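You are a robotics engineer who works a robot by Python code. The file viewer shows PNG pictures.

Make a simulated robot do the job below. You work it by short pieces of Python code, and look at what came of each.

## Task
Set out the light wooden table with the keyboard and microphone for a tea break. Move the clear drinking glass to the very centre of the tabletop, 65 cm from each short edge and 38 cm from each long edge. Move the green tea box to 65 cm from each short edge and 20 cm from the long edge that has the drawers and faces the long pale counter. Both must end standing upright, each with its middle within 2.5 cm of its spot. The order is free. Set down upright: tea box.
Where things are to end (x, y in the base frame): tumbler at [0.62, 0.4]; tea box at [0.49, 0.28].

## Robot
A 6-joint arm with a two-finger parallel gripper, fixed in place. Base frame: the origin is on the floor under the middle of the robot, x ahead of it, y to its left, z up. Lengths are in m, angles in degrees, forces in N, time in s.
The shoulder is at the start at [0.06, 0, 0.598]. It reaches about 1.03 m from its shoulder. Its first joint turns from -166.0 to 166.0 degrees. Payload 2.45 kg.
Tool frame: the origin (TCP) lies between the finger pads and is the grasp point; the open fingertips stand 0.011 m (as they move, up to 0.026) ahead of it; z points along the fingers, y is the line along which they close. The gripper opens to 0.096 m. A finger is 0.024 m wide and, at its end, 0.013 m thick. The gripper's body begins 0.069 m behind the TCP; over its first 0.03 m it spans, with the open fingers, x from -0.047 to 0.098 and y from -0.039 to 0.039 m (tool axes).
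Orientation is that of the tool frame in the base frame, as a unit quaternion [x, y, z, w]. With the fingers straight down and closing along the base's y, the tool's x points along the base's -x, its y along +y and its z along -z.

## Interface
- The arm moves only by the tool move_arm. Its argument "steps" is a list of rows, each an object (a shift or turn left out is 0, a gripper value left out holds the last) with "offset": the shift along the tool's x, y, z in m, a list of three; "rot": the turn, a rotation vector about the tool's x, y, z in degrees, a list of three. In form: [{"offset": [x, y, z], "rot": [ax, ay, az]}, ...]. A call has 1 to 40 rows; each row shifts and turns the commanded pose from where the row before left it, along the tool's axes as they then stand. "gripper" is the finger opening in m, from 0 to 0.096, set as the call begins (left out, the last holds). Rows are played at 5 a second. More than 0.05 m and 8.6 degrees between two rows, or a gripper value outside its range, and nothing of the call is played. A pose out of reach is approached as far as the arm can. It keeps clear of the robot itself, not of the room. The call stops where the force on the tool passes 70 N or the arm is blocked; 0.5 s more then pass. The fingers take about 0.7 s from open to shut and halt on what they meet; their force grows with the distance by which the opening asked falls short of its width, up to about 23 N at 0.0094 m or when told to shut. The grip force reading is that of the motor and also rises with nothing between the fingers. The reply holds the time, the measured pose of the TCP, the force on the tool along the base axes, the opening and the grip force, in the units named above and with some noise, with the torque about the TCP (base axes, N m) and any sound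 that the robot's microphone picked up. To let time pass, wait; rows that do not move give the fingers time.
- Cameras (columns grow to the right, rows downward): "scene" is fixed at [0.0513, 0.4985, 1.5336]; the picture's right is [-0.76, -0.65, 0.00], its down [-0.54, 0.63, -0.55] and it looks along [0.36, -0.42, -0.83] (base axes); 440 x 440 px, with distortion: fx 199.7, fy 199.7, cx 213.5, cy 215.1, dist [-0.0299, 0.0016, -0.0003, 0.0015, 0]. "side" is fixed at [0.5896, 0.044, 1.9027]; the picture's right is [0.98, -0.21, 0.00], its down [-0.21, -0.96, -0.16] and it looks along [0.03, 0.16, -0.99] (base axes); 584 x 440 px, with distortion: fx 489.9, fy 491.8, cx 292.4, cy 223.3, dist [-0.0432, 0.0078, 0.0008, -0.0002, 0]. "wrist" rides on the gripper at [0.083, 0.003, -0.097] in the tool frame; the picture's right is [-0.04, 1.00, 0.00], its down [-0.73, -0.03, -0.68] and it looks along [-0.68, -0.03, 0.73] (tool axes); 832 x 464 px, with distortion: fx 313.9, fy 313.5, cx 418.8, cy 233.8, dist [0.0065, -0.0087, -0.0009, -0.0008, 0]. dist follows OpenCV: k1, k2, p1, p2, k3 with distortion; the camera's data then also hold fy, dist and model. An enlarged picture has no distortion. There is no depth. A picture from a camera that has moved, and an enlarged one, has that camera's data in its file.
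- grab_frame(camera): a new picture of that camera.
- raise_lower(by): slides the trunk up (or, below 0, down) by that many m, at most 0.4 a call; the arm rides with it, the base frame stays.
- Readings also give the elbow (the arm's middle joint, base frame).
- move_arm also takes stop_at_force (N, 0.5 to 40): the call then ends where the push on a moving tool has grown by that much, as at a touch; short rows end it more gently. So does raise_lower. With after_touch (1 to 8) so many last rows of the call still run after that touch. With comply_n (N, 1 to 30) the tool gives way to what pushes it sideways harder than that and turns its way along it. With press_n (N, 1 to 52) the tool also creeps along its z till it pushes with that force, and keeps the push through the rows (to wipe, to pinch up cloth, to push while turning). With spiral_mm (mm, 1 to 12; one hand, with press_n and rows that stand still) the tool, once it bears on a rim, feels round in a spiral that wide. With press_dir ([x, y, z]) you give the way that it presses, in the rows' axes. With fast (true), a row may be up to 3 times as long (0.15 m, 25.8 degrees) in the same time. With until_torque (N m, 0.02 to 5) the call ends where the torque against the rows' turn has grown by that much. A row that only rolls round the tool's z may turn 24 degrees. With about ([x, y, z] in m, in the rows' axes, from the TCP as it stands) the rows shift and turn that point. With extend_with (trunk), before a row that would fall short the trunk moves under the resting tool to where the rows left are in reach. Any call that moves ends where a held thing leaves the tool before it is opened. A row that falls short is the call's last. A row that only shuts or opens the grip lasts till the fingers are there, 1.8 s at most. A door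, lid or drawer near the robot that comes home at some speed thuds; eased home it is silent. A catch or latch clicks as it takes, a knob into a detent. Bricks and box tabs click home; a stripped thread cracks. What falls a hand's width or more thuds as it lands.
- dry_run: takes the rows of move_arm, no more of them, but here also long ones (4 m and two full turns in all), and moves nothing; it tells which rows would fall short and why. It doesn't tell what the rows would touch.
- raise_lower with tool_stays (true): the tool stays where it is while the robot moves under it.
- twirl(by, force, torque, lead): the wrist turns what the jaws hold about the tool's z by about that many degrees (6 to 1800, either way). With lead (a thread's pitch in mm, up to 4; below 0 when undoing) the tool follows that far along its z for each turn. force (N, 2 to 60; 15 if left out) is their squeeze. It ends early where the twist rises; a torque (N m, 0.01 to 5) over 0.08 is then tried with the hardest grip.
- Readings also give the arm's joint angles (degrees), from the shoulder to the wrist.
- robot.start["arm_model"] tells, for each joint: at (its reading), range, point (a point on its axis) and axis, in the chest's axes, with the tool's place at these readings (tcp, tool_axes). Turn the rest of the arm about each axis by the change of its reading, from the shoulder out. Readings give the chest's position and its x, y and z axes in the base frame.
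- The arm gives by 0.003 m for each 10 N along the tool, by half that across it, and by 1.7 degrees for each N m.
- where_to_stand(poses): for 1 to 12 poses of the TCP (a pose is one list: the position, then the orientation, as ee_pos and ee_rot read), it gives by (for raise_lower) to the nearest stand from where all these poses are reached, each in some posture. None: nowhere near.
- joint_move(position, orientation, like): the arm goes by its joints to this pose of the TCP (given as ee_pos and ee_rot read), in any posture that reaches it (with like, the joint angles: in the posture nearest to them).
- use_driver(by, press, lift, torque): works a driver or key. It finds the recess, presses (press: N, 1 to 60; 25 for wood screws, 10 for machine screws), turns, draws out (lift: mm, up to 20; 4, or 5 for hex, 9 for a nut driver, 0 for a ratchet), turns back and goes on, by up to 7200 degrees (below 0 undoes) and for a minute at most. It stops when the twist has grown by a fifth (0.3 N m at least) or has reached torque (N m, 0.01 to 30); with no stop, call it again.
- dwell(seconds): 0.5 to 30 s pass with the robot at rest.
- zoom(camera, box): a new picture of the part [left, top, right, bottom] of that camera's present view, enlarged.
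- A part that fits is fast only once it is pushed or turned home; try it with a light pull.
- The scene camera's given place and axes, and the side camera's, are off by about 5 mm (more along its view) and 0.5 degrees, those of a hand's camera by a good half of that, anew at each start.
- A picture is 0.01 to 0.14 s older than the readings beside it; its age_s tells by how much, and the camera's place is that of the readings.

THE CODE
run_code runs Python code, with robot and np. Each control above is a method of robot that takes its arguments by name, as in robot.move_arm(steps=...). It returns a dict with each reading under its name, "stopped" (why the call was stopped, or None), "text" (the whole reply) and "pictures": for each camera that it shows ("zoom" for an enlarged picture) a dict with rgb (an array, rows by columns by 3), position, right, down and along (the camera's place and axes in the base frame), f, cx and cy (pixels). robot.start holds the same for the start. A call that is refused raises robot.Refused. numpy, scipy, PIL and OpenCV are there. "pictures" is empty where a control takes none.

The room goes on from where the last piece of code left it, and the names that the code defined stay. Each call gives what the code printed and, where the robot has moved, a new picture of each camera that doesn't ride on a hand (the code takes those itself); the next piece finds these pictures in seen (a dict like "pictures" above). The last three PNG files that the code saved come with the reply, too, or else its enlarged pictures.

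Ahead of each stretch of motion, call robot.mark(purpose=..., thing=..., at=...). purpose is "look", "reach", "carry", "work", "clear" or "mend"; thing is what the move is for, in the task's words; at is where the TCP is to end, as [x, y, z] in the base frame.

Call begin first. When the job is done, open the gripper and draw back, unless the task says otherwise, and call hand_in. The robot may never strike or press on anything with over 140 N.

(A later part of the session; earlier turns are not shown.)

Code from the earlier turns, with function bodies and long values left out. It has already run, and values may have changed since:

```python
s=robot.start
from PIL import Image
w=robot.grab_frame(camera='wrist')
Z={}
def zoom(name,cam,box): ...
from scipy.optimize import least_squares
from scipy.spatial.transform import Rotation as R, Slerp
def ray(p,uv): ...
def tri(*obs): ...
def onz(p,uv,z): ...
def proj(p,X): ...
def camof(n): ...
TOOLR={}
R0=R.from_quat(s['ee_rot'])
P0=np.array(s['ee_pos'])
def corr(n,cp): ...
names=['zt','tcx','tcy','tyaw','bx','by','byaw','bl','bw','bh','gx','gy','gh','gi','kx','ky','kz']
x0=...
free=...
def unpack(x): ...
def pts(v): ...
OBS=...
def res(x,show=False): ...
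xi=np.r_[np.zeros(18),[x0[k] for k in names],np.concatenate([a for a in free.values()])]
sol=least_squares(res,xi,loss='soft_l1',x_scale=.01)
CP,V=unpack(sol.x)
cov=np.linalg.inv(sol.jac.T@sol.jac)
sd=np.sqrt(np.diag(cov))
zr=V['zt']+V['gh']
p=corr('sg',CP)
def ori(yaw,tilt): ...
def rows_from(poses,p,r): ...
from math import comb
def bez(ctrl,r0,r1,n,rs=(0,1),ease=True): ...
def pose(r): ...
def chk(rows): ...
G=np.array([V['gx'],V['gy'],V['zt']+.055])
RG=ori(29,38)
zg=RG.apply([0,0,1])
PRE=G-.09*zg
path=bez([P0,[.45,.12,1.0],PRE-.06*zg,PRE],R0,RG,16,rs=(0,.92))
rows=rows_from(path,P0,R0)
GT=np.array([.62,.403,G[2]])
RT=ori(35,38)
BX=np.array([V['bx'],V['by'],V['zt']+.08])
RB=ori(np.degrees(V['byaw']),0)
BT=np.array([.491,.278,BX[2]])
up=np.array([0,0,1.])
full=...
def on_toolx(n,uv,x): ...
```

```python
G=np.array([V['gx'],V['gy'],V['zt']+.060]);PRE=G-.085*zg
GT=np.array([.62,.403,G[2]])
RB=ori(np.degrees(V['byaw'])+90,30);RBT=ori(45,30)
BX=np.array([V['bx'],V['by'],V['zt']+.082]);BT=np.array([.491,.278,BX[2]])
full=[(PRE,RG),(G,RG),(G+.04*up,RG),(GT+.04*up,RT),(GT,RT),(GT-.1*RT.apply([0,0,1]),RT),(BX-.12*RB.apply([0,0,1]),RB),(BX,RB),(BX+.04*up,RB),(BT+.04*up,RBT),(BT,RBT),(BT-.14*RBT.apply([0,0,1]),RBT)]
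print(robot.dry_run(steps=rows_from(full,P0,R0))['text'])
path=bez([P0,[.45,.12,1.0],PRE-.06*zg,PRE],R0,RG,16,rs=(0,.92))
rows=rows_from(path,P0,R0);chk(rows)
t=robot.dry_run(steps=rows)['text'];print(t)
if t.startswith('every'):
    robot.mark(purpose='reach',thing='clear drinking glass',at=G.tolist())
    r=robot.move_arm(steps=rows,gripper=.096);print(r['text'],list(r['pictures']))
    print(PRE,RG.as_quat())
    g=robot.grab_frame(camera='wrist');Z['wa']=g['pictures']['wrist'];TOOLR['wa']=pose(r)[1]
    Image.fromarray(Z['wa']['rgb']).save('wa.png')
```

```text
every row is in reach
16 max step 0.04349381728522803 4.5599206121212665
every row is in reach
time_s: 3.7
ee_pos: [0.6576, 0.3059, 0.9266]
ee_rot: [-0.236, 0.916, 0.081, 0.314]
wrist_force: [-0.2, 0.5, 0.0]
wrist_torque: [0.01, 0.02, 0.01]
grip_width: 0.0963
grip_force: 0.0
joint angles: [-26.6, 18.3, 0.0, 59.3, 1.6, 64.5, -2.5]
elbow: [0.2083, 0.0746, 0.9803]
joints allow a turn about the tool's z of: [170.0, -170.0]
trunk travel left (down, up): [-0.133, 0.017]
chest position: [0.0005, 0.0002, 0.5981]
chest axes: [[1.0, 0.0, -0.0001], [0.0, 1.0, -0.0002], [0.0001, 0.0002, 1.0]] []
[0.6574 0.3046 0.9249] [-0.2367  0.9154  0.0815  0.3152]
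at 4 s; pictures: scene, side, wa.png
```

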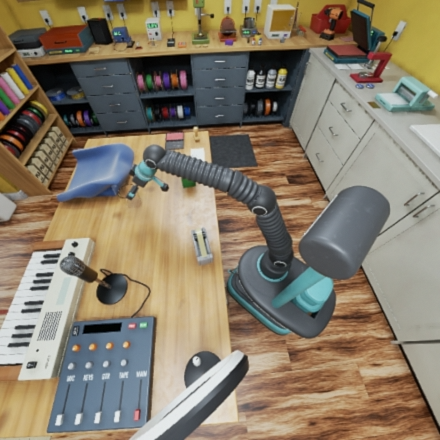

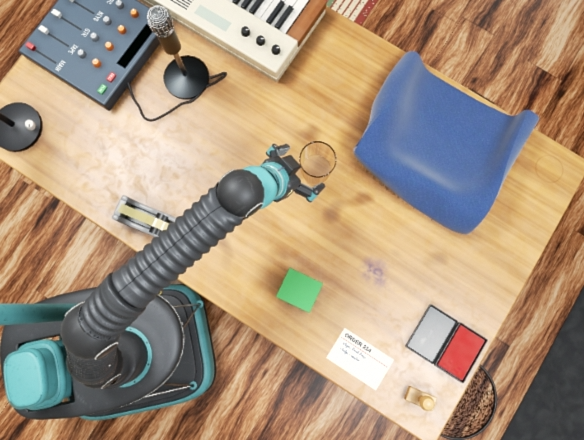

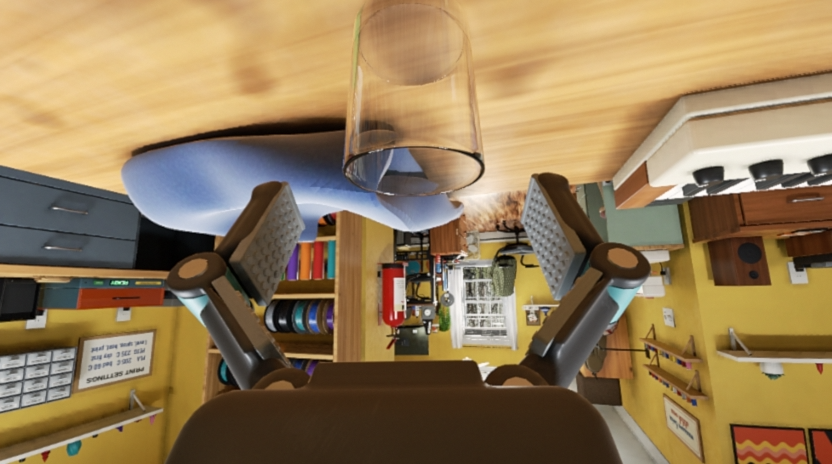

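```python
P1,R1=pose(r)
zoom('wz','wrist',[320,110,510,220]);TOOLR['wz']=R1
zoom('sz','side',[255,130,345,210])
zoom('cz','scene',[115,150,175,210])
```

```text
wz {'position': array([0.5473, 0.2495, 0.9527]), 'right': array([-0.456 ,  0.8896,  0.0249]), 'down': array([0.156 , 0.0524, 0.9864]), 'along': array([ 0.8762,  0.4536, -0.1626]), 'f': 1315.3, 'cx': 431.4, 'cy': 518.5, 'age_s': 0.025, 'rgb': (461, 832, 3)}
sz {'position': array([0.5896, 0.044 , 1.9027]), 'right': array([ 0.9772, -0.2123,  0.    ]), 'down': array([-0.2095, -0.9643, -0.1618]), 'along': array([ 0.0343,  0.1581, -0.9868]), 'f': 2712.9, 'cx': 249.7, 'cy': 516.0, 'age_s': 0.034, 'rgb': (443, 584, 3)}
cz {'position': array([0.0513, 0.4985, 1.5336]), 'right': array([-0.7567, -0.6537,  0.    ]), 'down': array([-0.5442,  0.63  , -0.554 ]), 'along': array([ 0.3622, -0.4193, -0.8325]), 'f': 1436.1, 'cx': 717.2, 'cy': 474.8, 'age_s': 0.035, 'rgb': (440, 440, 3)}
at 4 s; pictures: wz.png, sz.png, cz.png
```

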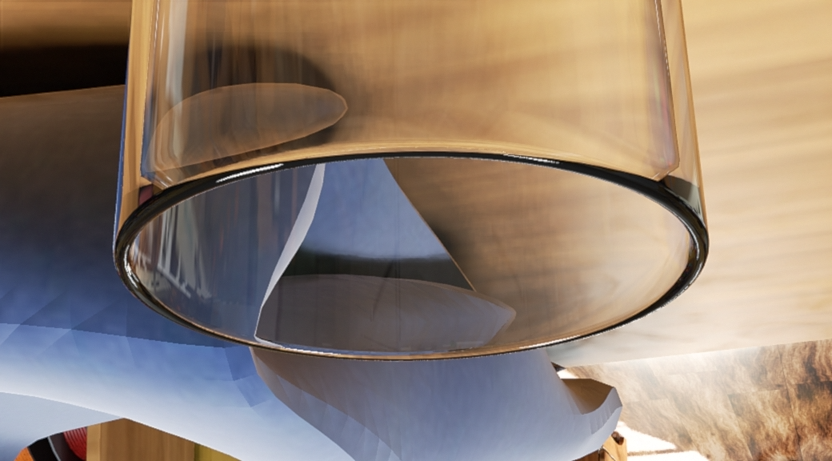

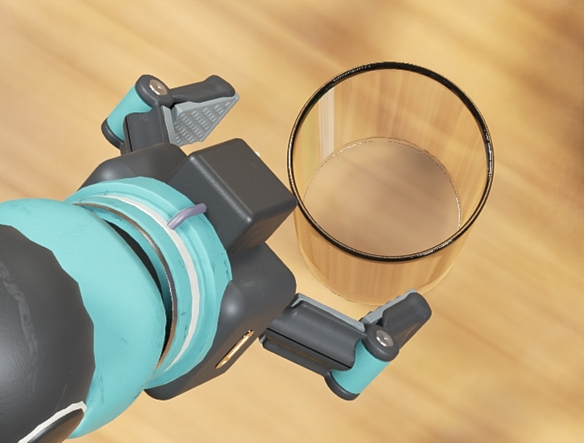

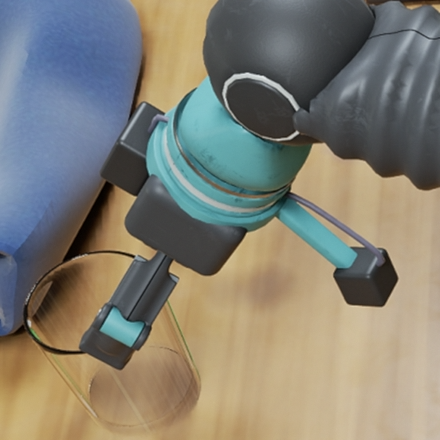

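```python
RIM={'wz':[(113.5,252),(709,250),(410,359.5),(410,152),(200,331),(620,327)],'sg':[(176.5,190),(382.5,190),(279,89.5),(280,291)]}
KN=[(P1,R1,(-1,1),'sz',(157,86)),(P1,R1,(-1,-1),'sz',(384,339))]
names2=len(sol.x)
def res2(x,show=False):
    r=list(res(x[:names2]));cp,v=unpack(x[:names2]);gr=x[names2]
    for n,l in RIM.items():
        for uv in l:
            q=onz(corr(n,cp),uv,v['zt']+v['gh']);e=np.hypot(q[0]-v['gx'],q[1]-v['gy'])-gr
            if show:print(n,uv,round(e,4))
            r.append(e/.0007)
    for P,Rr,(a,b),n,uv in KN:
        e=proj(corr(n,cp),P+Rr.apply([a*v['kx'],b*v['ky'],v['kz']]))[0]-uv
        if show:print(n,e)
        r+=list(e/3)
    return np.array(r)
sol2=least_squares(res2,np.r_[sol.x,.04],loss='soft_l1',x_scale=.01)
res2(sol2.x,True);CP,V=unpack(sol2.x[:names2])
print(CP[:,:3],np.degrees(CP[:,3:]))
print({k:round(float(V[k]),4) for k in names},sol2.x[-1])
G=np.array([V['gx'],V['gy'],V['zt']+.060]);print(G,R1.inv().apply(G-P1))
```

```text
wz (113.5, 252) 0.0002
wz (709, 250) -0.0
wz (410, 359.5) -0.0001
wz (410, 152) -0.0005
wz (200, 331) -0.0003
wz (620, 327) 0.0003
sg (176.5, 190) -0.0003
sg (382.5, 190) 0.0
sg (279, 89.5) 0.0004
sg (280, 291) 0.0004
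sz [-0.9332  1.2819]
sz [-0.4963  1.598 ]
[[-0.0055  0.0008 -0.0006]
 [-0.0049  0.0053  0.0006]
 [-0.0013  0.002   0.0005]] [[-0.0481 -0.0668  0.162 ]
 [ 0.6098 -0.9447 -0.0867]
 [ 0.0562  0.0367 -0.1598]]
{'zt': 0.799, 'tcx': 0.6223, 'tcy': 0.4089, 'tyaw': -0.7848, 'bx': 0.605, 'by': 0.0676, 'byaw': -0.6513, 'bl': 0.0743, 'bw': 0.0643, 'bh': 0.1088, 'gx': 0.702, 'gy': 0.3302, 'gh': 0.0918, 'gi': 0.0104, 'kx': 0.0135, 'ky': 0.0618, 'kz': -0.037} 0.03994316066274891
[0.702  0.3302 0.859 ] [ 0.0016 -0.0002  0.0845]
at 4 s; pictures: none, as the robot has not moved
```

```python
rows=rows_from(bez([P1,G],R1,RG,6),P1,R1);chk(rows)
r=robot.move_arm(steps=rows);print(r['text'])
z0={'offset':[0,0,0],'rot':[0,0,0]}
if r['stopped'] is None and np.linalg.norm(r['wrist_force'])<3:
    r=robot.move_arm(steps=[z0]*3,gripper=.069);print(r['text'])
Image.fromarray(robot.grab_frame(camera='wrist')['pictures']['wrist']['rgb']).save('wa.png')
_=zoom('sz2','side',[265,120,355,200])
_=zoom('cz2','scene',[105,155,165,215])
```

```text
6 max step 0.0193565385633903 0.04237239925245517
time_s: 5.3
ee_pos: [0.7014, 0.3295, 0.8597]
ee_rot: [-0.236, 0.916, 0.081, 0.314]
wrist_force: [0.2, -0.6, -1.1]
wrist_torque: [0.0, 0.01, -0.03]
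grip_width: 0.0963
grip_force: 0.0
joint angles: [-26.8, 24.1, 0.0, 61.0, 1.5, 57.0, -2.5]
elbow: [0.243, 0.0915, 0.962]
joints allow a turn about the tool's z of: [170.0, -170.0]
trunk travel left (down, up): [-0.133, 0.017]
chest position: [0.0005, 0.0002, 0.5981]
chest axes: [[1.0, 0.0, -0.0001], [0.0, 1.0, -0.0002], [0.0001, 0.0002, 1.0]]
time_s: 6.6
ee_pos: [0.7027, 0.3313, 0.8606]
ee_rot: [-0.235, 0.915, 0.08, 0.317]
wrist_force: [-0.6, -1.0, -1.1]
mean force: [-0.23, -0.16, 0.23]
wrist_torque: [-0.13, -0.06, 0.0]
grip_width: 0.0756
grip_force: 14.6
joint angles: [-26.9, 23.9, 0.0, 61.2, 1.3, 56.7, -2.4]
elbow: [0.2421, 0.0972, 0.9647]
joints allow a turn about the tool's z of: [170.0, -170.0]
trunk travel left (down, up): [-0.133, 0.017]
chest position: [0.0004, 0.0002, 0.5981]
chest axes: [[1.0, -0.0001, -0.0001], [0.0001, 1.0, -0.0002], [0.0001, 0.0002, 1.0]]
sz2 {'position': array([0.5896, 0.044 , 1.9027]), 'right': array([ 0.9772, -0.2123,  0.    ]), 'down': array([-0.2095, -0.9643, -0.1618]), 'along': array([ 0.0343,  0.1581, -0.9868]), 'f': 2710.1, 'cx': 194.1, 'cy': 570.9, 'age_s': 0.035, 'rgb': (443, 584, 3)}
cz2 {'position': array([0.0513, 0.4985, 1.5336]), 'right': array([-0.7567, -0.6537,  0.    ]), 'down': array([-0.5442,  0.63  , -0.554 ]), 'along': array([ 0.3622, -0.4193, -0.8325]), 'f': 1429.9, 'cx': 788.1, 'cy': 438.0, 'age_s': 0.037, 'rgb': (440, 440, 3)}
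at 7 s; pictures: scene, side, wa.png, sz2.png, cz2.png
```

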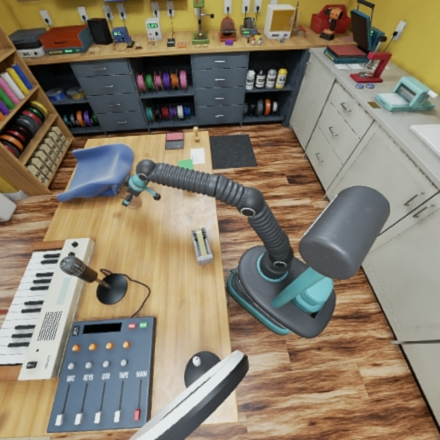

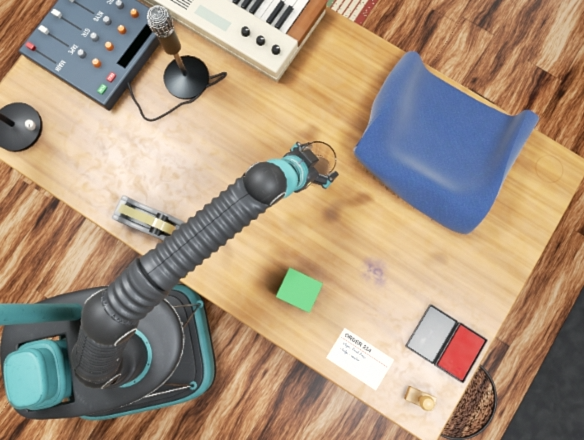

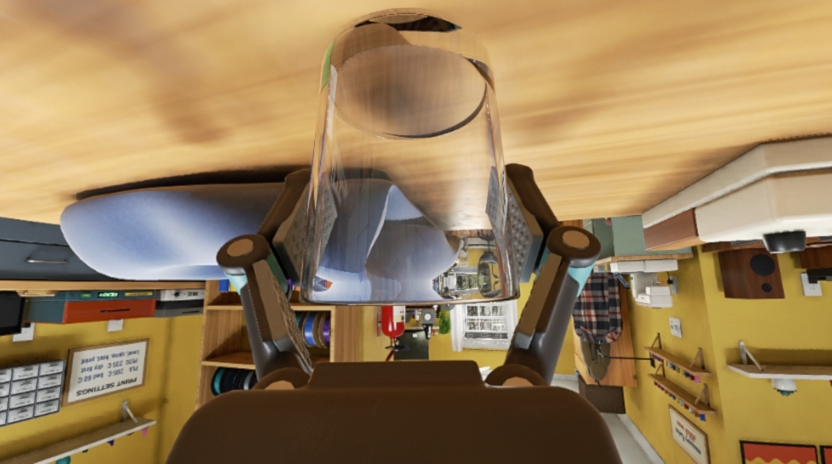

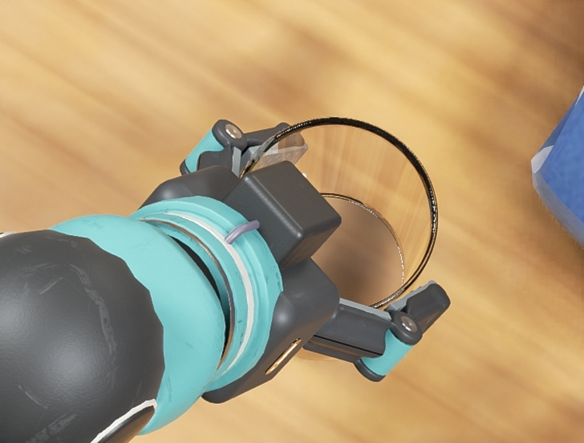

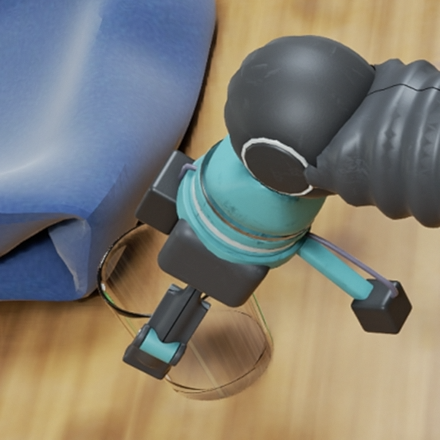

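```python
P2,R2=pose(r)
GT=np.array([.620,.404,.860])
robot.mark(purpose='carry',thing='clear drinking glass',at=GT.tolist())
S=np.array([.702,.3304,.860])
rows=rows_from(bez([S,S+.05*up,GT+.05*up,GT+.012*up],RG,RT,10,rs=(.1,.9)),S,RG);chk(rows)
r=robot.move_arm(steps=rows);print(r['text'])
Image.fromarray(robot.grab_frame(camera='wrist')['pictures']['wrist']['rgb']).save('wa.png')
p=zoom('sz3','side',[230,100,320,180])
print(proj(corr('sz3',CP),[[.62,.404,.903],[.62,.404,.821]]))
p=zoom('cz3','scene',[100,175,160,235])
print(proj(corr('cz3',CP),[[.62,.404,.903],[.62,.404,.821]]))
```

```text
10 max step 0.019986170316242596 1.0566102966795432
time_s: 9.1
ee_pos: [0.6202, 0.4041, 0.8715]
ee_rot: [-0.285, 0.901, 0.101, 0.311]
wrist_force: [0.2, -0.6, -2.6]
wrist_torque: [0.01, 0.0, 0.01]
grip_width: 0.0756
grip_force: 14.7
joint angles: [-35.9, 19.0, 0.0, 66.8, -0.3, 56.1, 0.9]
elbow: [0.1993, 0.1018, 0.975]
joints allow a turn about the tool's z of: [170.0, -170.0]
trunk travel left (down, up): [-0.133, 0.017]
chest position: [0.0005, 0.0003, 0.5981]
chest axes: [[1.0, 0.0, -0.0002], [0.0, 1.0, -0.0004], [0.0002, 0.0004, 1.0]]
sz3 {'position': array([0.5896, 0.044 , 1.9027]), 'right': array([ 0.9772, -0.2123,  0.    ]), 'down': array([-0.2095, -0.9643, -0.1618]), 'along': array([ 0.0343,  0.1581, -0.9868]), 'f': 2704.4, 'cx': 388.3, 'cy': 680.8, 'age_s': 0.028, 'rgb': (443, 584, 3)}
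[[280.8583 180.7974]
 [288.3293 248.5652]]
cz3 {'position': array([0.0513, 0.4985, 1.5336]), 'right': array([-0.7567, -0.6537,  0.    ]), 'down': array([-0.5442,  0.63  , -0.554 ]), 'along': array([ 0.3622, -0.4193, -0.8325]), 'f': 1432.0, 'cx': 825.0, 'cy': 293.3, 'age_s': 0.029, 'rgb': (440, 440, 3)}
[[169.8826 258.7219]
 [225.1532 338.434 ]]
at 9 s; pictures: scene, side, wa.png, sz3.png, cz3.png
```

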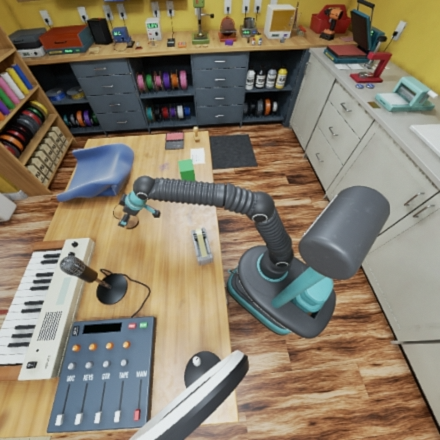

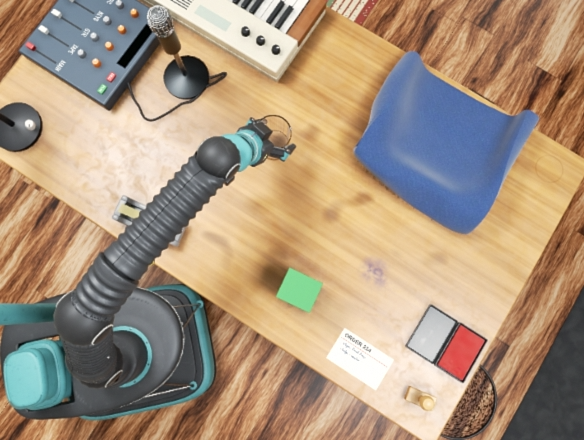

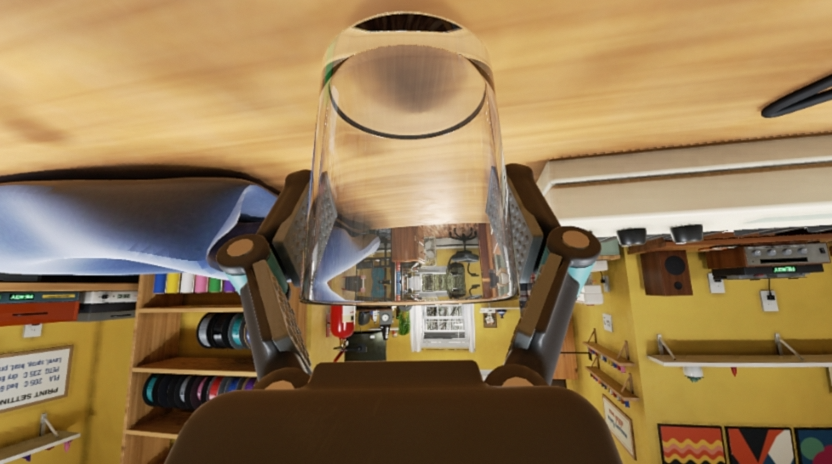

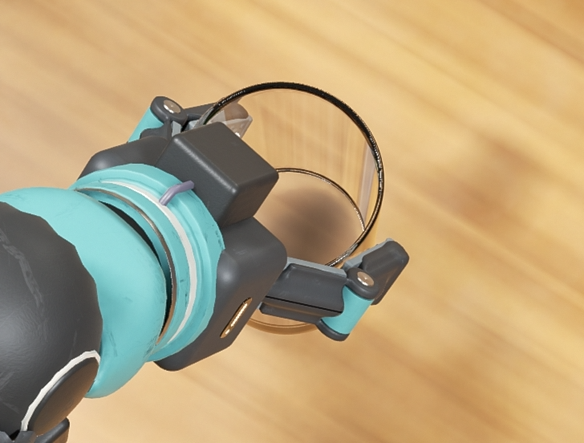

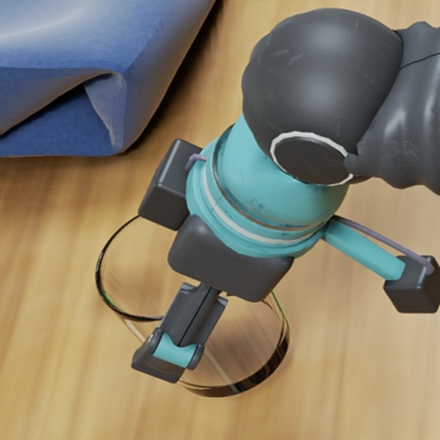

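```python
P3,R3=pose(r)
rows=[{'offset':RT.inv().apply([0,0,-d]).tolist(),'rot':[0,0,0]} for d in (.004,.003,.002,.002,.0015,.0015)]
r=robot.move_arm(steps=rows,stop_at_force=3.5);print(r['text'])
Image.fromarray(robot.grab_frame(camera='wrist')['pictures']['wrist']['rgb']).save('wa.png')
```

```text
time_s: 11.0
ee_pos: [0.6201, 0.4039, 0.8605]
ee_rot: [-0.285, 0.901, 0.1, 0.312]
wrist_force: [0.0, 0.3, -2.4]
wrist_torque: [-0.02, -0.03, -0.03]
grip_width: 0.0756
grip_force: 14.7
joint angles: [-35.9, 18.7, 0.0, 69.0, -0.5, 54.1, 1.0]
elbow: [0.2005, 0.0986, 0.9784]
joints allow a turn about the tool's z of: [170.0, -170.0]
trunk travel left (down, up): [-0.133, 0.017]
chest position: [0.0005, 0.0003, 0.5981]
chest axes: [[1.0, 0.0, -0.0002], [0.0, 1.0, -0.0003], [0.0002, 0.0003, 1.0]]
stopped in row 6: the force on the tool changed by as much as was asked; the commanded pose now lies on the row's line, as far along as the tool got
at 11 s; pictures: scene, side, wa.png
```

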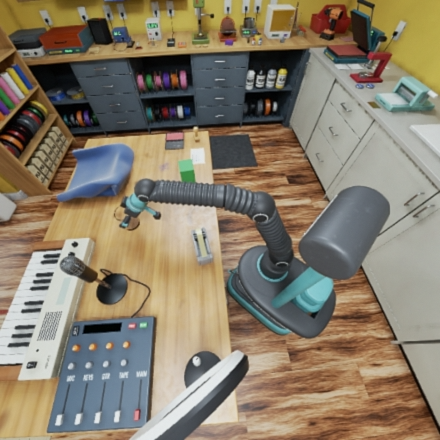

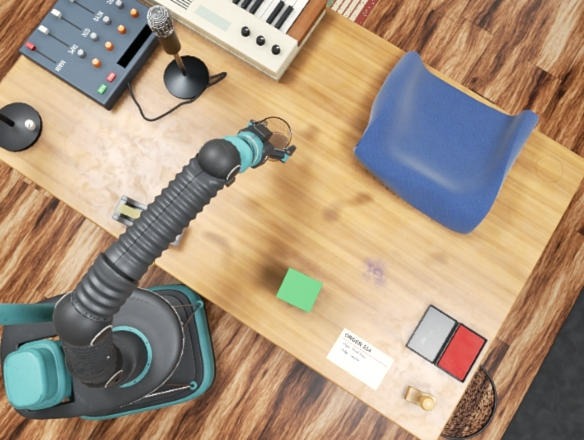

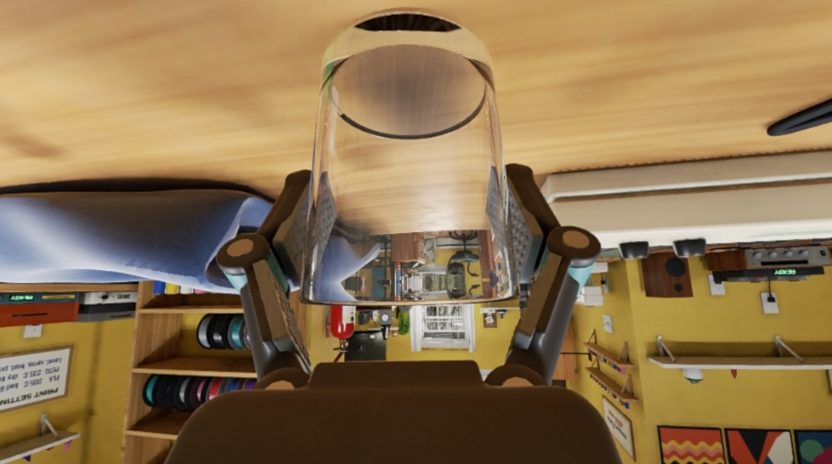

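```python
P4,R4=pose(r)
zt_=RT.apply([0,0,1])
byaw=np.degrees(V['byaw'])+90;RB=ori(byaw,30);zb=RB.apply([0,0,1])
nb=np.array([np.cos(np.radians(byaw)),np.sin(np.radians(byaw)),0])
BX=np.array([V['bx'],V['by'],V['zt']+V['bh']-.022])-.003*nb
PB=BX-.075*zb
def bcurve(ctrl,N=200):
    ctrl=np.array(ctrl,float);m=len(ctrl)-1;t=np.linspace(0,1,N)
    return sum(comb(m,i)*((1-t)**(m-i)*t**i)[:,None]*ctrl[i] for i in range(m+1))
def along(Bz,r0,r1,n,rs=(0,1)):
    L=np.r_[0,np.cumsum(np.linalg.norm(np.diff(Bz,axis=0),axis=1))]
    sl=Slerp([0,1],R.concatenate([r0,r1]));out=[]
    for k in range(1,n+1):
        u=k/n;u=.3*u+.7*(.5-.5*np.cos(np.pi*u))
        out.append((np.array([np.interp(u*L[-1],L,Bz[:,j]) for j in range(3)]),sl(float(np.clip((u-rs[0])/(rs[1]-rs[0]),0,1)))))
    return out
OUT=P4-.08*zt_
pa=bez([P4,OUT],RT,RT,4)
pb=along(bcurve([OUT,OUT-.05*zt_,PB-.05*zb,PB]),RT,RB,13,rs=(.05,.85))
t=robot.dry_run(steps=rows_from(pa+pb,P4,RT))['text'];print(t);chk(rows_from(pa+pb,P4,RT))
print(np.array([a for a,_ in pb]))
if t.startswith('every'):
    robot.mark(purpose='clear',thing='clear drinking glass',at=OUT.tolist())
    r=robot.move_arm(steps=[z0],gripper=.096);print(r['text'])
    if r['grip_width']>.092:
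        r=robot.move_arm(steps=rows_from(pa,P4,RT));print(r['text'])
        if r['stopped'] is None:
            robot.mark(purpose='reach',thing='green tea box',at=BX.tolist())
            r=robot.move_arm(steps=rows_from(pb,OUT,RT));print(r['text'],PB,RB.as_quat())
    P5,R5=pose(r)
    Z['wc']=robot.grab_frame(camera='wrist')['pictures']['wrist'];TOOLR['wc']=R5
    Image.fromarray(Z['wc']['rgb']).save('wc.png')
    PP=pts(V)
    for k in ['A','B','C','D','C0','D0']:print(k,proj(corr('wc',CP),PP[k]))
    _=zoom('sg2','side',[230,100,320,180])
    _=zoom('sb2','side',[245,255,335,345])
```

```text
every row is in reach
17 max step 0.038846333506794097 2.6051850403078043
[[0.5752 0.368  0.9313]
 [0.5712 0.3511 0.9394]
 [0.5682 0.3268 0.947 ]
 [0.5662 0.2964 0.9538]
 [0.565  0.2616 0.9599]
 [0.5647 0.224  0.9649]
 [0.5651 0.1853 0.9686]
 [0.5661 0.1475 0.971 ]
 [0.5678 0.1121 0.9717]
 [0.5701 0.0811 0.9705]
 [0.5729 0.0558 0.9672]
 [0.5765 0.0383 0.9606]
 [0.5804 0.0354 0.9507]]
time_s: 11.7
ee_pos: [0.6189, 0.4037, 0.8605]
ee_rot: [-0.285, 0.901, 0.1, 0.312]
wrist_force: [-0.5, 0.8, 0.0]
mean force: [0.38, 0.15, -0.61]
wrist_torque: [0.02, -0.01, -0.01]
grip_width: 0.0961
grip_force: 0.1
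joint angles: [-35.9, 18.6, 0.0, 69.2, -0.5, 54.0, 1.0]
elbow: [0.1987, 0.1027, 0.9819]
joints allow a turn about the tool's z of: [170.0, -170.0]
trunk travel left (down, up): [-0.133, 0.017]
chest position: [0.0004, 0.0002, 0.5982]
chest axes: [[1.0, 0.0, -0.0001], [0.0, 1.0, -0.0002], [0.0001, 0.0002, 1.0]]
time_s: 13.0
ee_pos: [0.5795, 0.3754, 0.9232]
ee_rot: [-0.285, 0.901, 0.1, 0.312]
wrist_force: [-0.1, -0.2, -0.1]
wrist_torque: [-0.03, 0.0, -0.02]
grip_width: 0.0961
grip_force: 0.1
joint angles: [-36.0, 12.8, 0.0, 67.8, -0.5, 61.2, 1.0]
elbow: [0.1648, 0.0779, 0.998]
joints allow a turn about the tool's z of: [170.0, -170.0]
trunk travel left (down, up): [-0.133, 0.017]
chest position: [0.0005, 0.0002, 0.5981]
chest axes: [[1.0, 0.0, -0.0001], [0.0, 1.0, -0.0003], [0.0001, 0.0003, 1.0]]
time_s: 16.1
ee_pos: [0.5799, 0.0346, 0.9489]
ee_rot: [-0.429, 0.865, 0.116, 0.234]
wrist_force: [0.3, -0.6, -1.4]
wrist_torque: [0.0, -0.06, 0.0]
grip_width: 0.0961
grip_force: 0.1
joint angles: [6.8, 7.5, 0.0, 67.9, 25.7, 88.3, -56.6]
elbow: [0.1507, -0.0115, 1.0053]
joints allow a turn about the tool's z of: [220.0, -110.0]
trunk travel left (down, up): [-0.133, 0.017]
chest position: [0.0004, 0.0001, 0.5981]
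chest axes: [[1.0, 0.0, -0.0001], [0.0, 1.0, -0.0001], [0.0001, 0.0001, 1.0]] [0.5804 0.0354 0.9507] [-0.4286  0.8656  0.1148  0.2319]
A [[474.6534 195.0293]]
B [[362.1931 198.051 ]]
C [[333.9532 142.7775]]
D [[493.9573 137.7769]]
C0 [[345.9814 -24.1848]]
D0 [[477.3031 -29.9977]]
sg2 {'position': array([0.5896, 0.044 , 1.9027]), 'right': array([ 0.9772, -0.2123,  0.    ]), 'down': array([-0.2095, -0.9643, -0.1618]), 'along': array([ 0.0343,  0.1581, -0.9868]), 'f': 2704.4, 'cx': 388.3, 'cy': 680.8, 'age_s': 0.04, 'rgb': (443, 584, 3)}
sb2 {'position': array([0.5896, 0.044 , 1.9027]), 'right': array([ 0.9772, -0.2123,  0.    ]), 'down': array([-0.2095, -0.9643, -0.1618]), 'along': array([ 0.0343,  0.1581, -0.9868]), 'f': 2410.8, 'cx': 303.7, 'cy': -155.3, 'age_s': 0.04, 'rgb': (443, 584, 3)}
at 16 s; pictures: scene, side, wc.png, sg2.png, sb2.png
```

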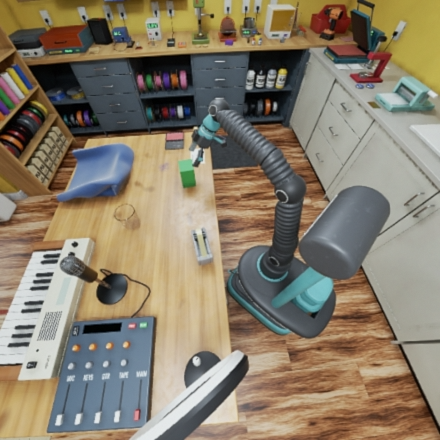

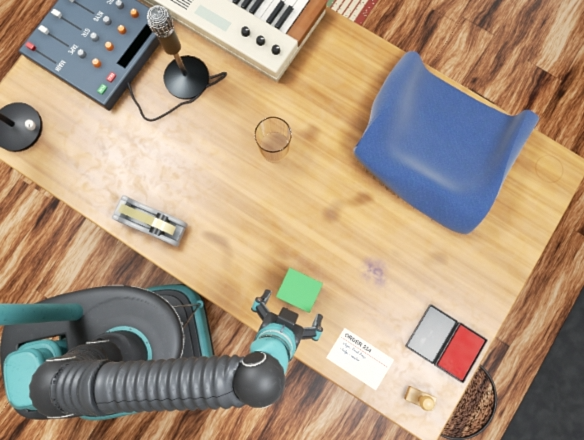

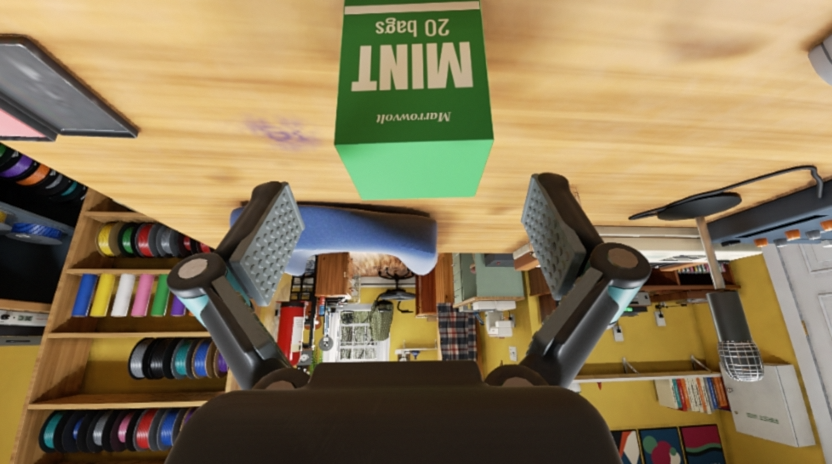

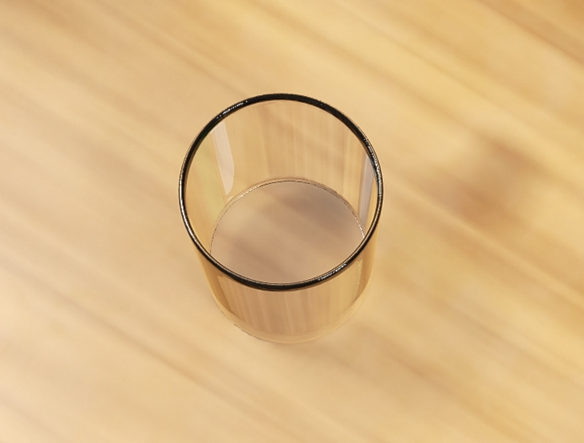

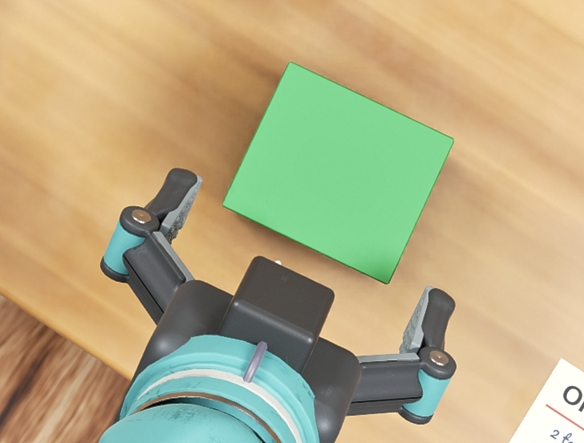

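```python
print('glass',onz(corr('sg2',CP),(281,192),V['zt']+V['gh']))
BX=BX+np.array([0,0,.0005])
rows=rows_from(bez([P5,BX],R5,RB,5),P5,R5);chk(rows)
r=robot.move_arm(steps=rows);print(r['text'])
P6,R6=pose(r)
if r['stopped'] is None and np.linalg.norm(r['wrist_force'])<3:
    r=robot.move_arm(steps=[z0],gripper=.066);print(r['text'])
Image.fromarray(robot.grab_frame(camera='wrist')['pictures']['wrist']['rgb']).save('wa.png')
_=zoom('sb3','side',[250,250,340,340])
_=zoom('cb3','scene',[160,135,220,195])
```

```text
glass [0.6195 0.4039 0.8908]
5 max step 0.020712532146089445 0.07942515994454853
time_s: 17.8
ee_pos: [0.6029, 0.0648, 0.8861]
ee_rot: [-0.429, 0.866, 0.114, 0.231]
wrist_force: [-0.7, 0.8, 0.2]
wrist_torque: [0.02, -0.01, 0.01]
grip_width: 0.0961
grip_force: 0.1
joint angles: [2.7, 8.1, 0.0, 76.8, 24.8, 78.1, -56.9]
elbow: [0.1568, -0.0052, 1.0043]
joints allow a turn about the tool's z of: [230.0, -110.0]
trunk travel left (down, up): [-0.133, 0.017]
chest position: [0.0004, 0.0001, 0.5981]
chest axes: [[1.0, 0.0, 0.0], [0.0, 1.0, 0.0], [0.0, 0.0, 1.0]]
time_s: 18.8
ee_pos: [0.6029, 0.0649, 0.8865]
ee_rot: [-0.429, 0.866, 0.113, 0.23]
wrist_force: [-0.9, 0.0, 0.2]
mean force: [-0.2, -0.23, 0.55]
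wrist_torque: [-0.01, -0.05, 0.02]
grip_width: 0.0735
grip_force: 16.0
joint angles: [2.6, 8.1, 0.0, 76.7, 24.6, 78.3, -56.8]
elbow: [0.1568, -0.0052, 1.0043]
joints allow a turn about the tool's z of: [230.0, -110.0]
trunk travel left (down, up): [-0.133, 0.017]
chest position: [0.0004, 0.0001, 0.5982]
chest axes: [[1.0, 0.0, 0.0], [0.0, 1.0, -0.0001], [0.0, 0.0001, 1.0]]
sb3 {'position': array([0.5896, 0.044 , 1.9027]), 'right': array([ 0.9772, -0.2123,  0.    ]), 'down': array([-0.2095, -0.9643, -0.1618]), 'along': array([ 0.0343,  0.1581, -0.9868]), 'f': 2413.1, 'cx': 278.8, 'cy': -131.0, 'age_s': 0.032, 'rgb': (443, 584, 3)}
cb3 {'position': array([0.0513, 0.4985, 1.5336]), 'right': array([-0.7567, -0.6537,  0.    ]), 'down': array([-0.5442,  0.63  , -0.554 ]), 'along': array([ 0.3622, -0.4193, -0.8325]), 'f': 1451.0, 'cx': 392.3, 'cy': 586.2, 'age_s': 0.034, 'rgb': (440, 440, 3)}
at 19 s; pictures: scene, side, wa.png, sb3.png, cb3.png
```

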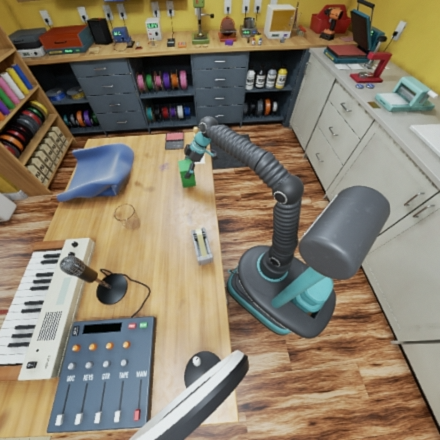

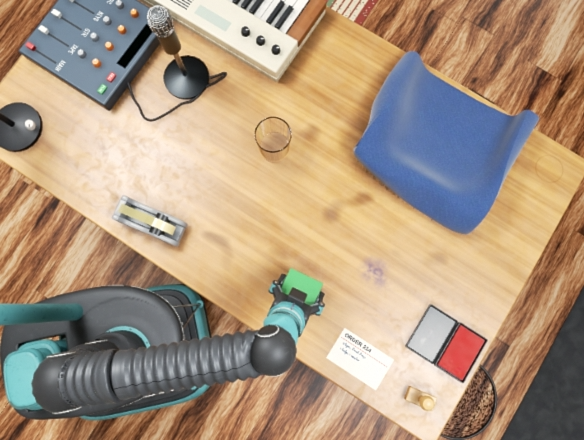

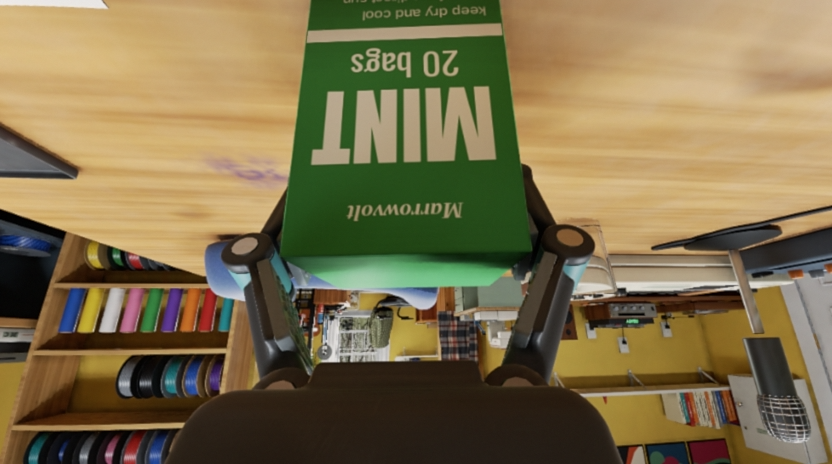

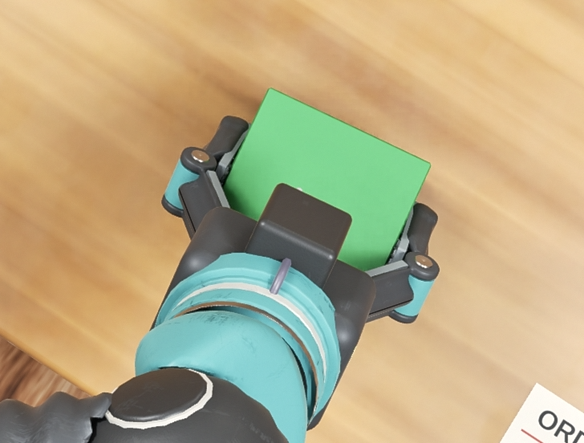

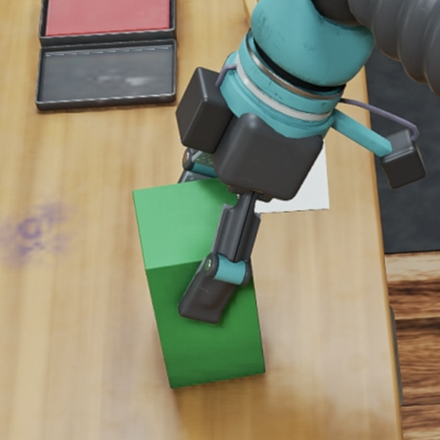

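```python
P6,_R=pose(r)
off=R.from_euler('z',45-byaw,degrees=True).apply([V['bx']-P6[0],V['by']-P6[1],0])
BT=np.array([.492,.279,P6[2]])-off
rows=rows_from(bez([P6,P6+.06*up,BT+.06*up,BT+.011*up],RB,RBT,13,rs=(.1,.9)),P6,RB);chk(rows)
t=robot.dry_run(steps=rows)['text'];print(t,BT)
if t.startswith('every'):
    robot.mark(purpose='carry',thing='green tea box',at=BT.tolist())
    r=robot.move_arm(steps=rows);print(r['text'])
    Image.fromarray(robot.grab_frame(camera='wrist')['pictures']['wrist']['rgb']).save('wa.png')
    if r['stopped'] is None and abs(r['grip_width']-.0735)<.002:
        rows=[{'offset':RBT.inv().apply([0,0,-d]).tolist(),'rot':[0,0,0]} for d in (.004,.003,.002,.002,.0015,.0015)]
        r=robot.move_arm(steps=rows,stop_at_force=3.5);print(r['text'])
    _=zoom('sb4','side',[190,160,280,240])
    _=zoom('cb4','scene',[135,185,195,245])
```

```text
13 max step 0.02962461763015341 1.0529851888378337
every row is in reach [0.4896 0.2766 0.8865]
time_s: 21.8
ee_pos: [0.4908, 0.2769, 0.8968]
ee_rot: [-0.371, 0.893, 0.101, 0.236]
wrist_force: [-0.3, -0.3, -1.0]
wrist_torque: [-0.01, 0.01, 0.01]
grip_width: 0.0735
grip_force: 14.2
joint angles: [-29.3, -1.8, 0.0, 86.7, 8.8, 66.6, -17.2]
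elbow: [0.085, 0.014, 1.0164]
joints allow a turn about the tool's z of: [190.0, -150.0]
trunk travel left (down, up): [-0.133, 0.017]
chest position: [0.0004, 0.0002, 0.5981]
chest axes: [[1.0, 0.0, 0.0], [0.0, 1.0, -0.0002], [0.0, 0.0002, 1.0]]
time_s: 23.5
ee_pos: [0.49, 0.2776, 0.8867]
ee_rot: [-0.372, 0.892, 0.099, 0.237]
wrist_force: [-0.1, 0.7, -0.2]
wrist_torque: [-0.01, 0.0, 0.0]
grip_width: 0.0735
grip_force: 13.9
joint angles: [-29.5, -2.2, 0.0, 88.6, 8.6, 64.9, -17.3]
elbow: [0.0797, 0.0125, 1.012]
joints allow a turn about the tool's z of: [190.0, -150.0]
trunk travel left (down, up): [-0.133, 0.017]
chest position: [0.0004, 0.0002, 0.5981]
chest axes: [[1.0, 0.0, 0.0], [0.0, 1.0, -0.0002], [0.0, 0.0002, 1.0]]
stopped in row 6: the force on the tool changed by as much as was asked; the commanded pose now lies on the row's line, as far along as the tool got
sb4 {'position': array([0.5896, 0.044 , 1.9027]), 'right': array([ 0.9772, -0.2123,  0.    ]), 'down': array([-0.2095, -0.9643, -0.1618]), 'along': array([ 0.0343,  0.1581, -0.9868]), 'f': 2715.7, 'cx': 610.9, 'cy': 350.5, 'age_s': 0.042, 'rgb': (443, 584, 3)}
cb4 {'position': array([0.0513, 0.4985, 1.5336]), 'right': array([-0.7567, -0.6537,  0.    ]), 'down': array([-0.5442,  0.63  , -0.554 ]), 'along': array([ 0.3622, -0.4193, -0.8325]), 'f': 1451.0, 'cx': 574.4, 'cy': 220.5, 'age_s': 0.043, 'rgb': (440, 440, 3)}
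at 24 s; pictures: scene, side, wa.png, sb4.png, cb4.png
```

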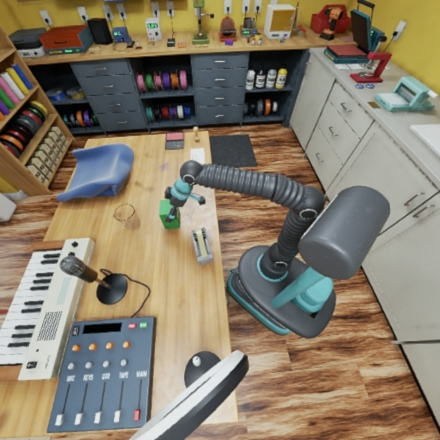

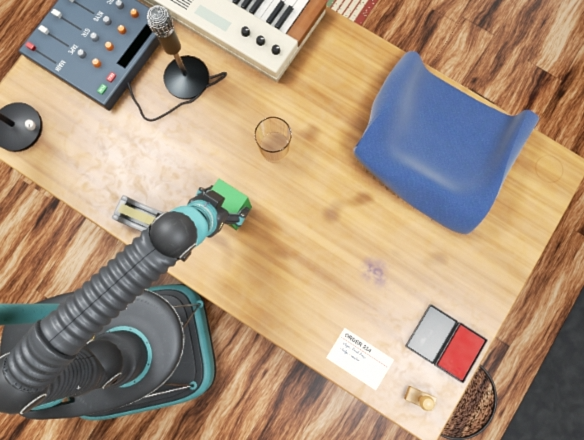

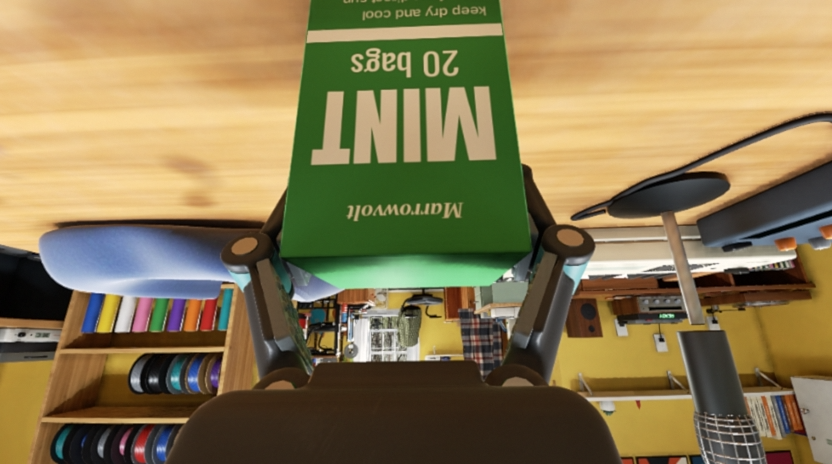

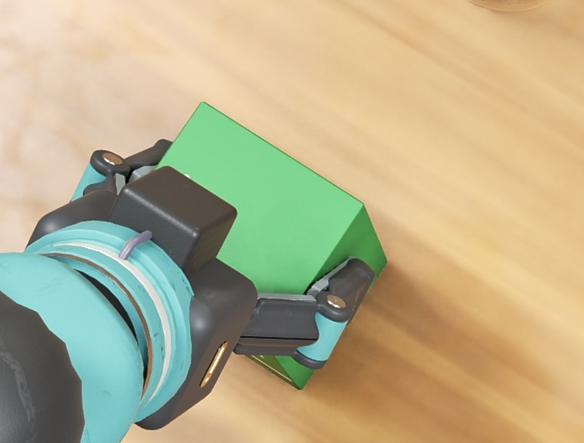

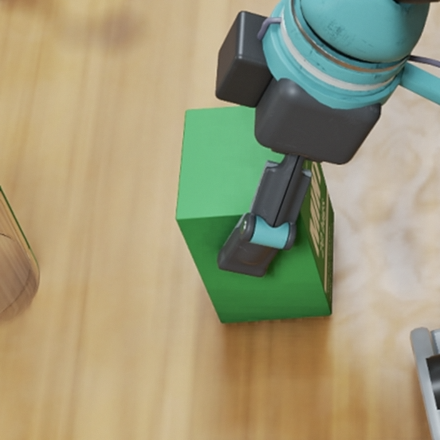

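```python
P7,R7=pose(r)
END=P7-.17*RBT.apply([0,0,1])
rows=rows_from(bez([P7,END],RBT,RBT,7),P7,RBT);chk(rows)
t=robot.dry_run(steps=rows)['text'];print(t)
if t.startswith('every'):
    robot.mark(purpose='clear',thing='green tea box',at=END.tolist())
    r=robot.move_arm(steps=[z0],gripper=.096);print(r['grip_width'],r['wrist_force'])
    if r['grip_width']>.092:
        r=robot.move_arm(steps=rows);print(r['text'])
    Image.fromarray(robot.grab_frame(camera='wrist')['pictures']['wrist']['rgb']).save('wa.png')
    _=zoom('se','side',[185,105,315,245])
    _=zoom('ce','scene',[105,175,190,255])
```

```text
7 max step 0.03444284765085868 0.0
every row is in reach
0.096 [0.5, -0.2, 0.3]
time_s: 26.1
ee_pos: [0.4308, 0.2173, 1.0344]
ee_rot: [-0.372, 0.892, 0.099, 0.237]
wrist_force: [0.2, 0.6, 0.1]
wrist_torque: [0.01, 0.03, 0.0]
grip_width: 0.096
grip_force: 0.0
joint angles: [-25.4, -5.5, 0.0, 68.4, 9.7, 88.8, -17.5]
elbow: [0.0619, -0.0033, 1.0153]
joints allow a turn about the tool's z of: [190.0, -150.0]
trunk travel left (down, up): [-0.133, 0.017]
chest position: [0.0004, 0.0002, 0.5981]
chest axes: [[1.0, 0.0, 0.0], [0.0, 1.0, -0.0001], [0.0, 0.0001, 1.0]]
se {'position': array([0.5896, 0.044 , 1.9027]), 'right': array([ 0.9772, -0.2123,  0.    ]), 'down': array([-0.2095, -0.9643, -0.1618]), 'along': array([ 0.0343,  0.1581, -0.9868]), 'f': 1548.8, 'cx': 426.7, 'cy': 374.4, 'age_s': 0.028, 'rgb': (443, 584, 3)}
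ce {'position': array([0.0513, 0.4985, 1.5336]), 'right': array([-0.7567, -0.6537,  0.    ]), 'down': array([-0.5442,  0.63  , -0.554 ]), 'along': array([ 0.3622, -0.4193, -0.8325]), 'f': 1017.2, 'cx': 559.6, 'cy': 220.1, 'age_s': 0.029, 'rgb': (440, 440, 3)}
at 26 s; pictures: scene, side, wa.png, se.png, ce.png
```

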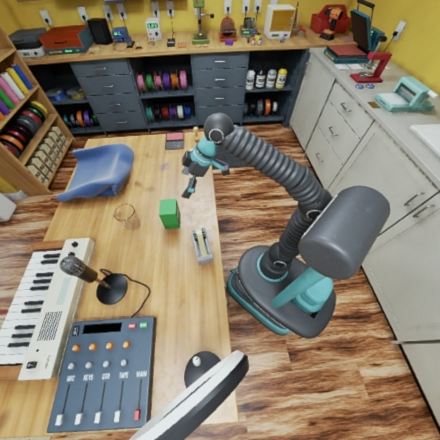

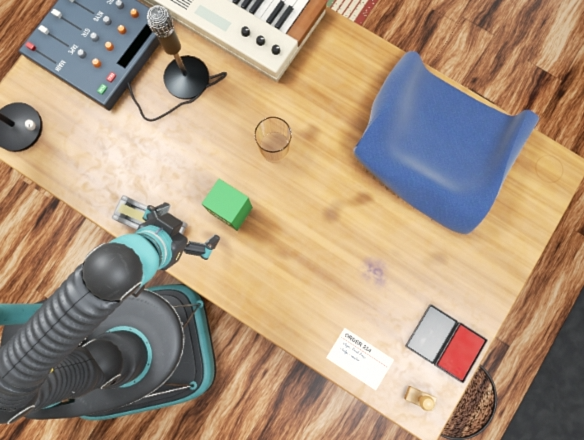

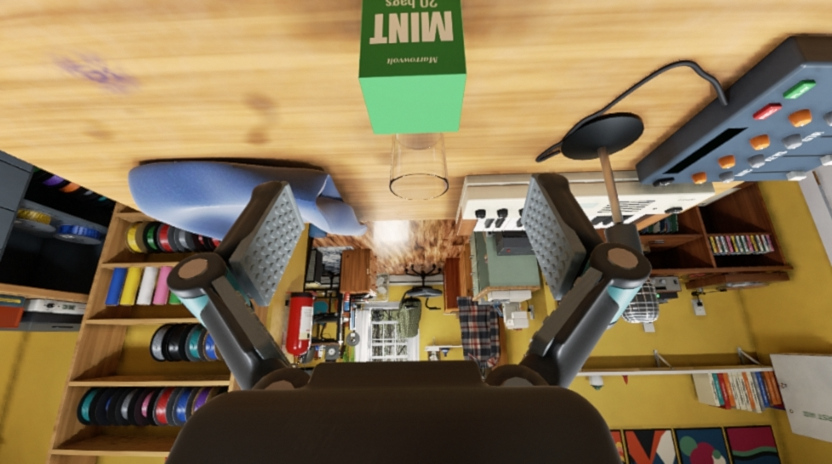

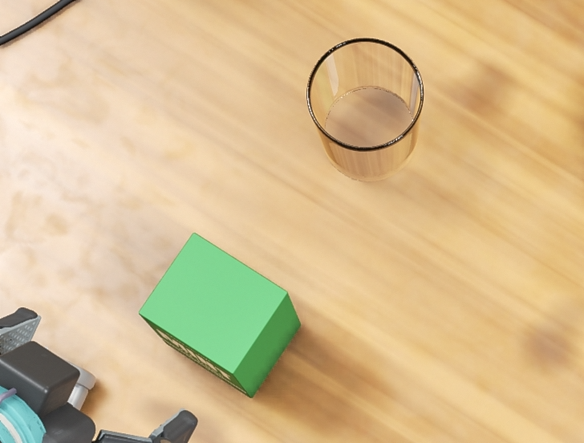

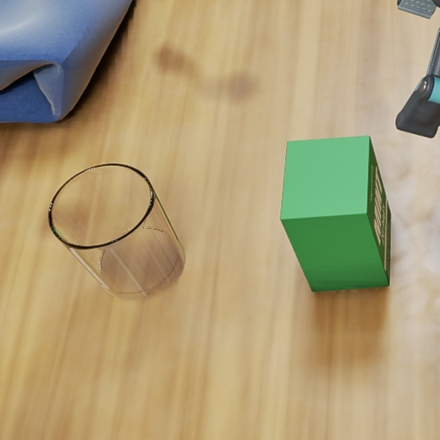

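```python
a,b=corr('se',CP),corr('ce',CP)
gl=tri((a,(365.5,94.5)),(b,(101,206)))[0]
cs=np.array([tri((a,u),(b,v))[0] for u,v in [((194,233),(280,219)),((287,291),(287,141)),((232,374),(369,136)),((139,314),(367,213))]])
print(cs)
u=np.array([np.cos(V['tyaw']),np.sin(V['tyaw'])]);n=np.array([-u[1],u[0]]);c=np.array([V['tcx'],V['tcy']])
for nm,q in (('glass',gl),('box',cs.mean(0))):print(nm,q,'from short edge',.65+(q[:2]-c)@u,'from drawer edge',.38+(q[:2]-c)@n)
```

```text
[[0.4891 0.3277 0.909 ]
 [0.5413 0.276  0.9098]
 [0.4958 0.2302 0.9086]
 [0.4437 0.2818 0.9082]]
glass [0.6197 0.4043 0.8895] from short edge 0.6514286638053156 from drawer edge 0.37494126405128647
box [0.4924 0.2789 0.9089] from short edge 0.6499676823878828 from drawer edge 0.1963040581244229
at 26 s; pictures: none, as the robot has not moved
```

Request:
hand_in()

```text
Handed in.
```

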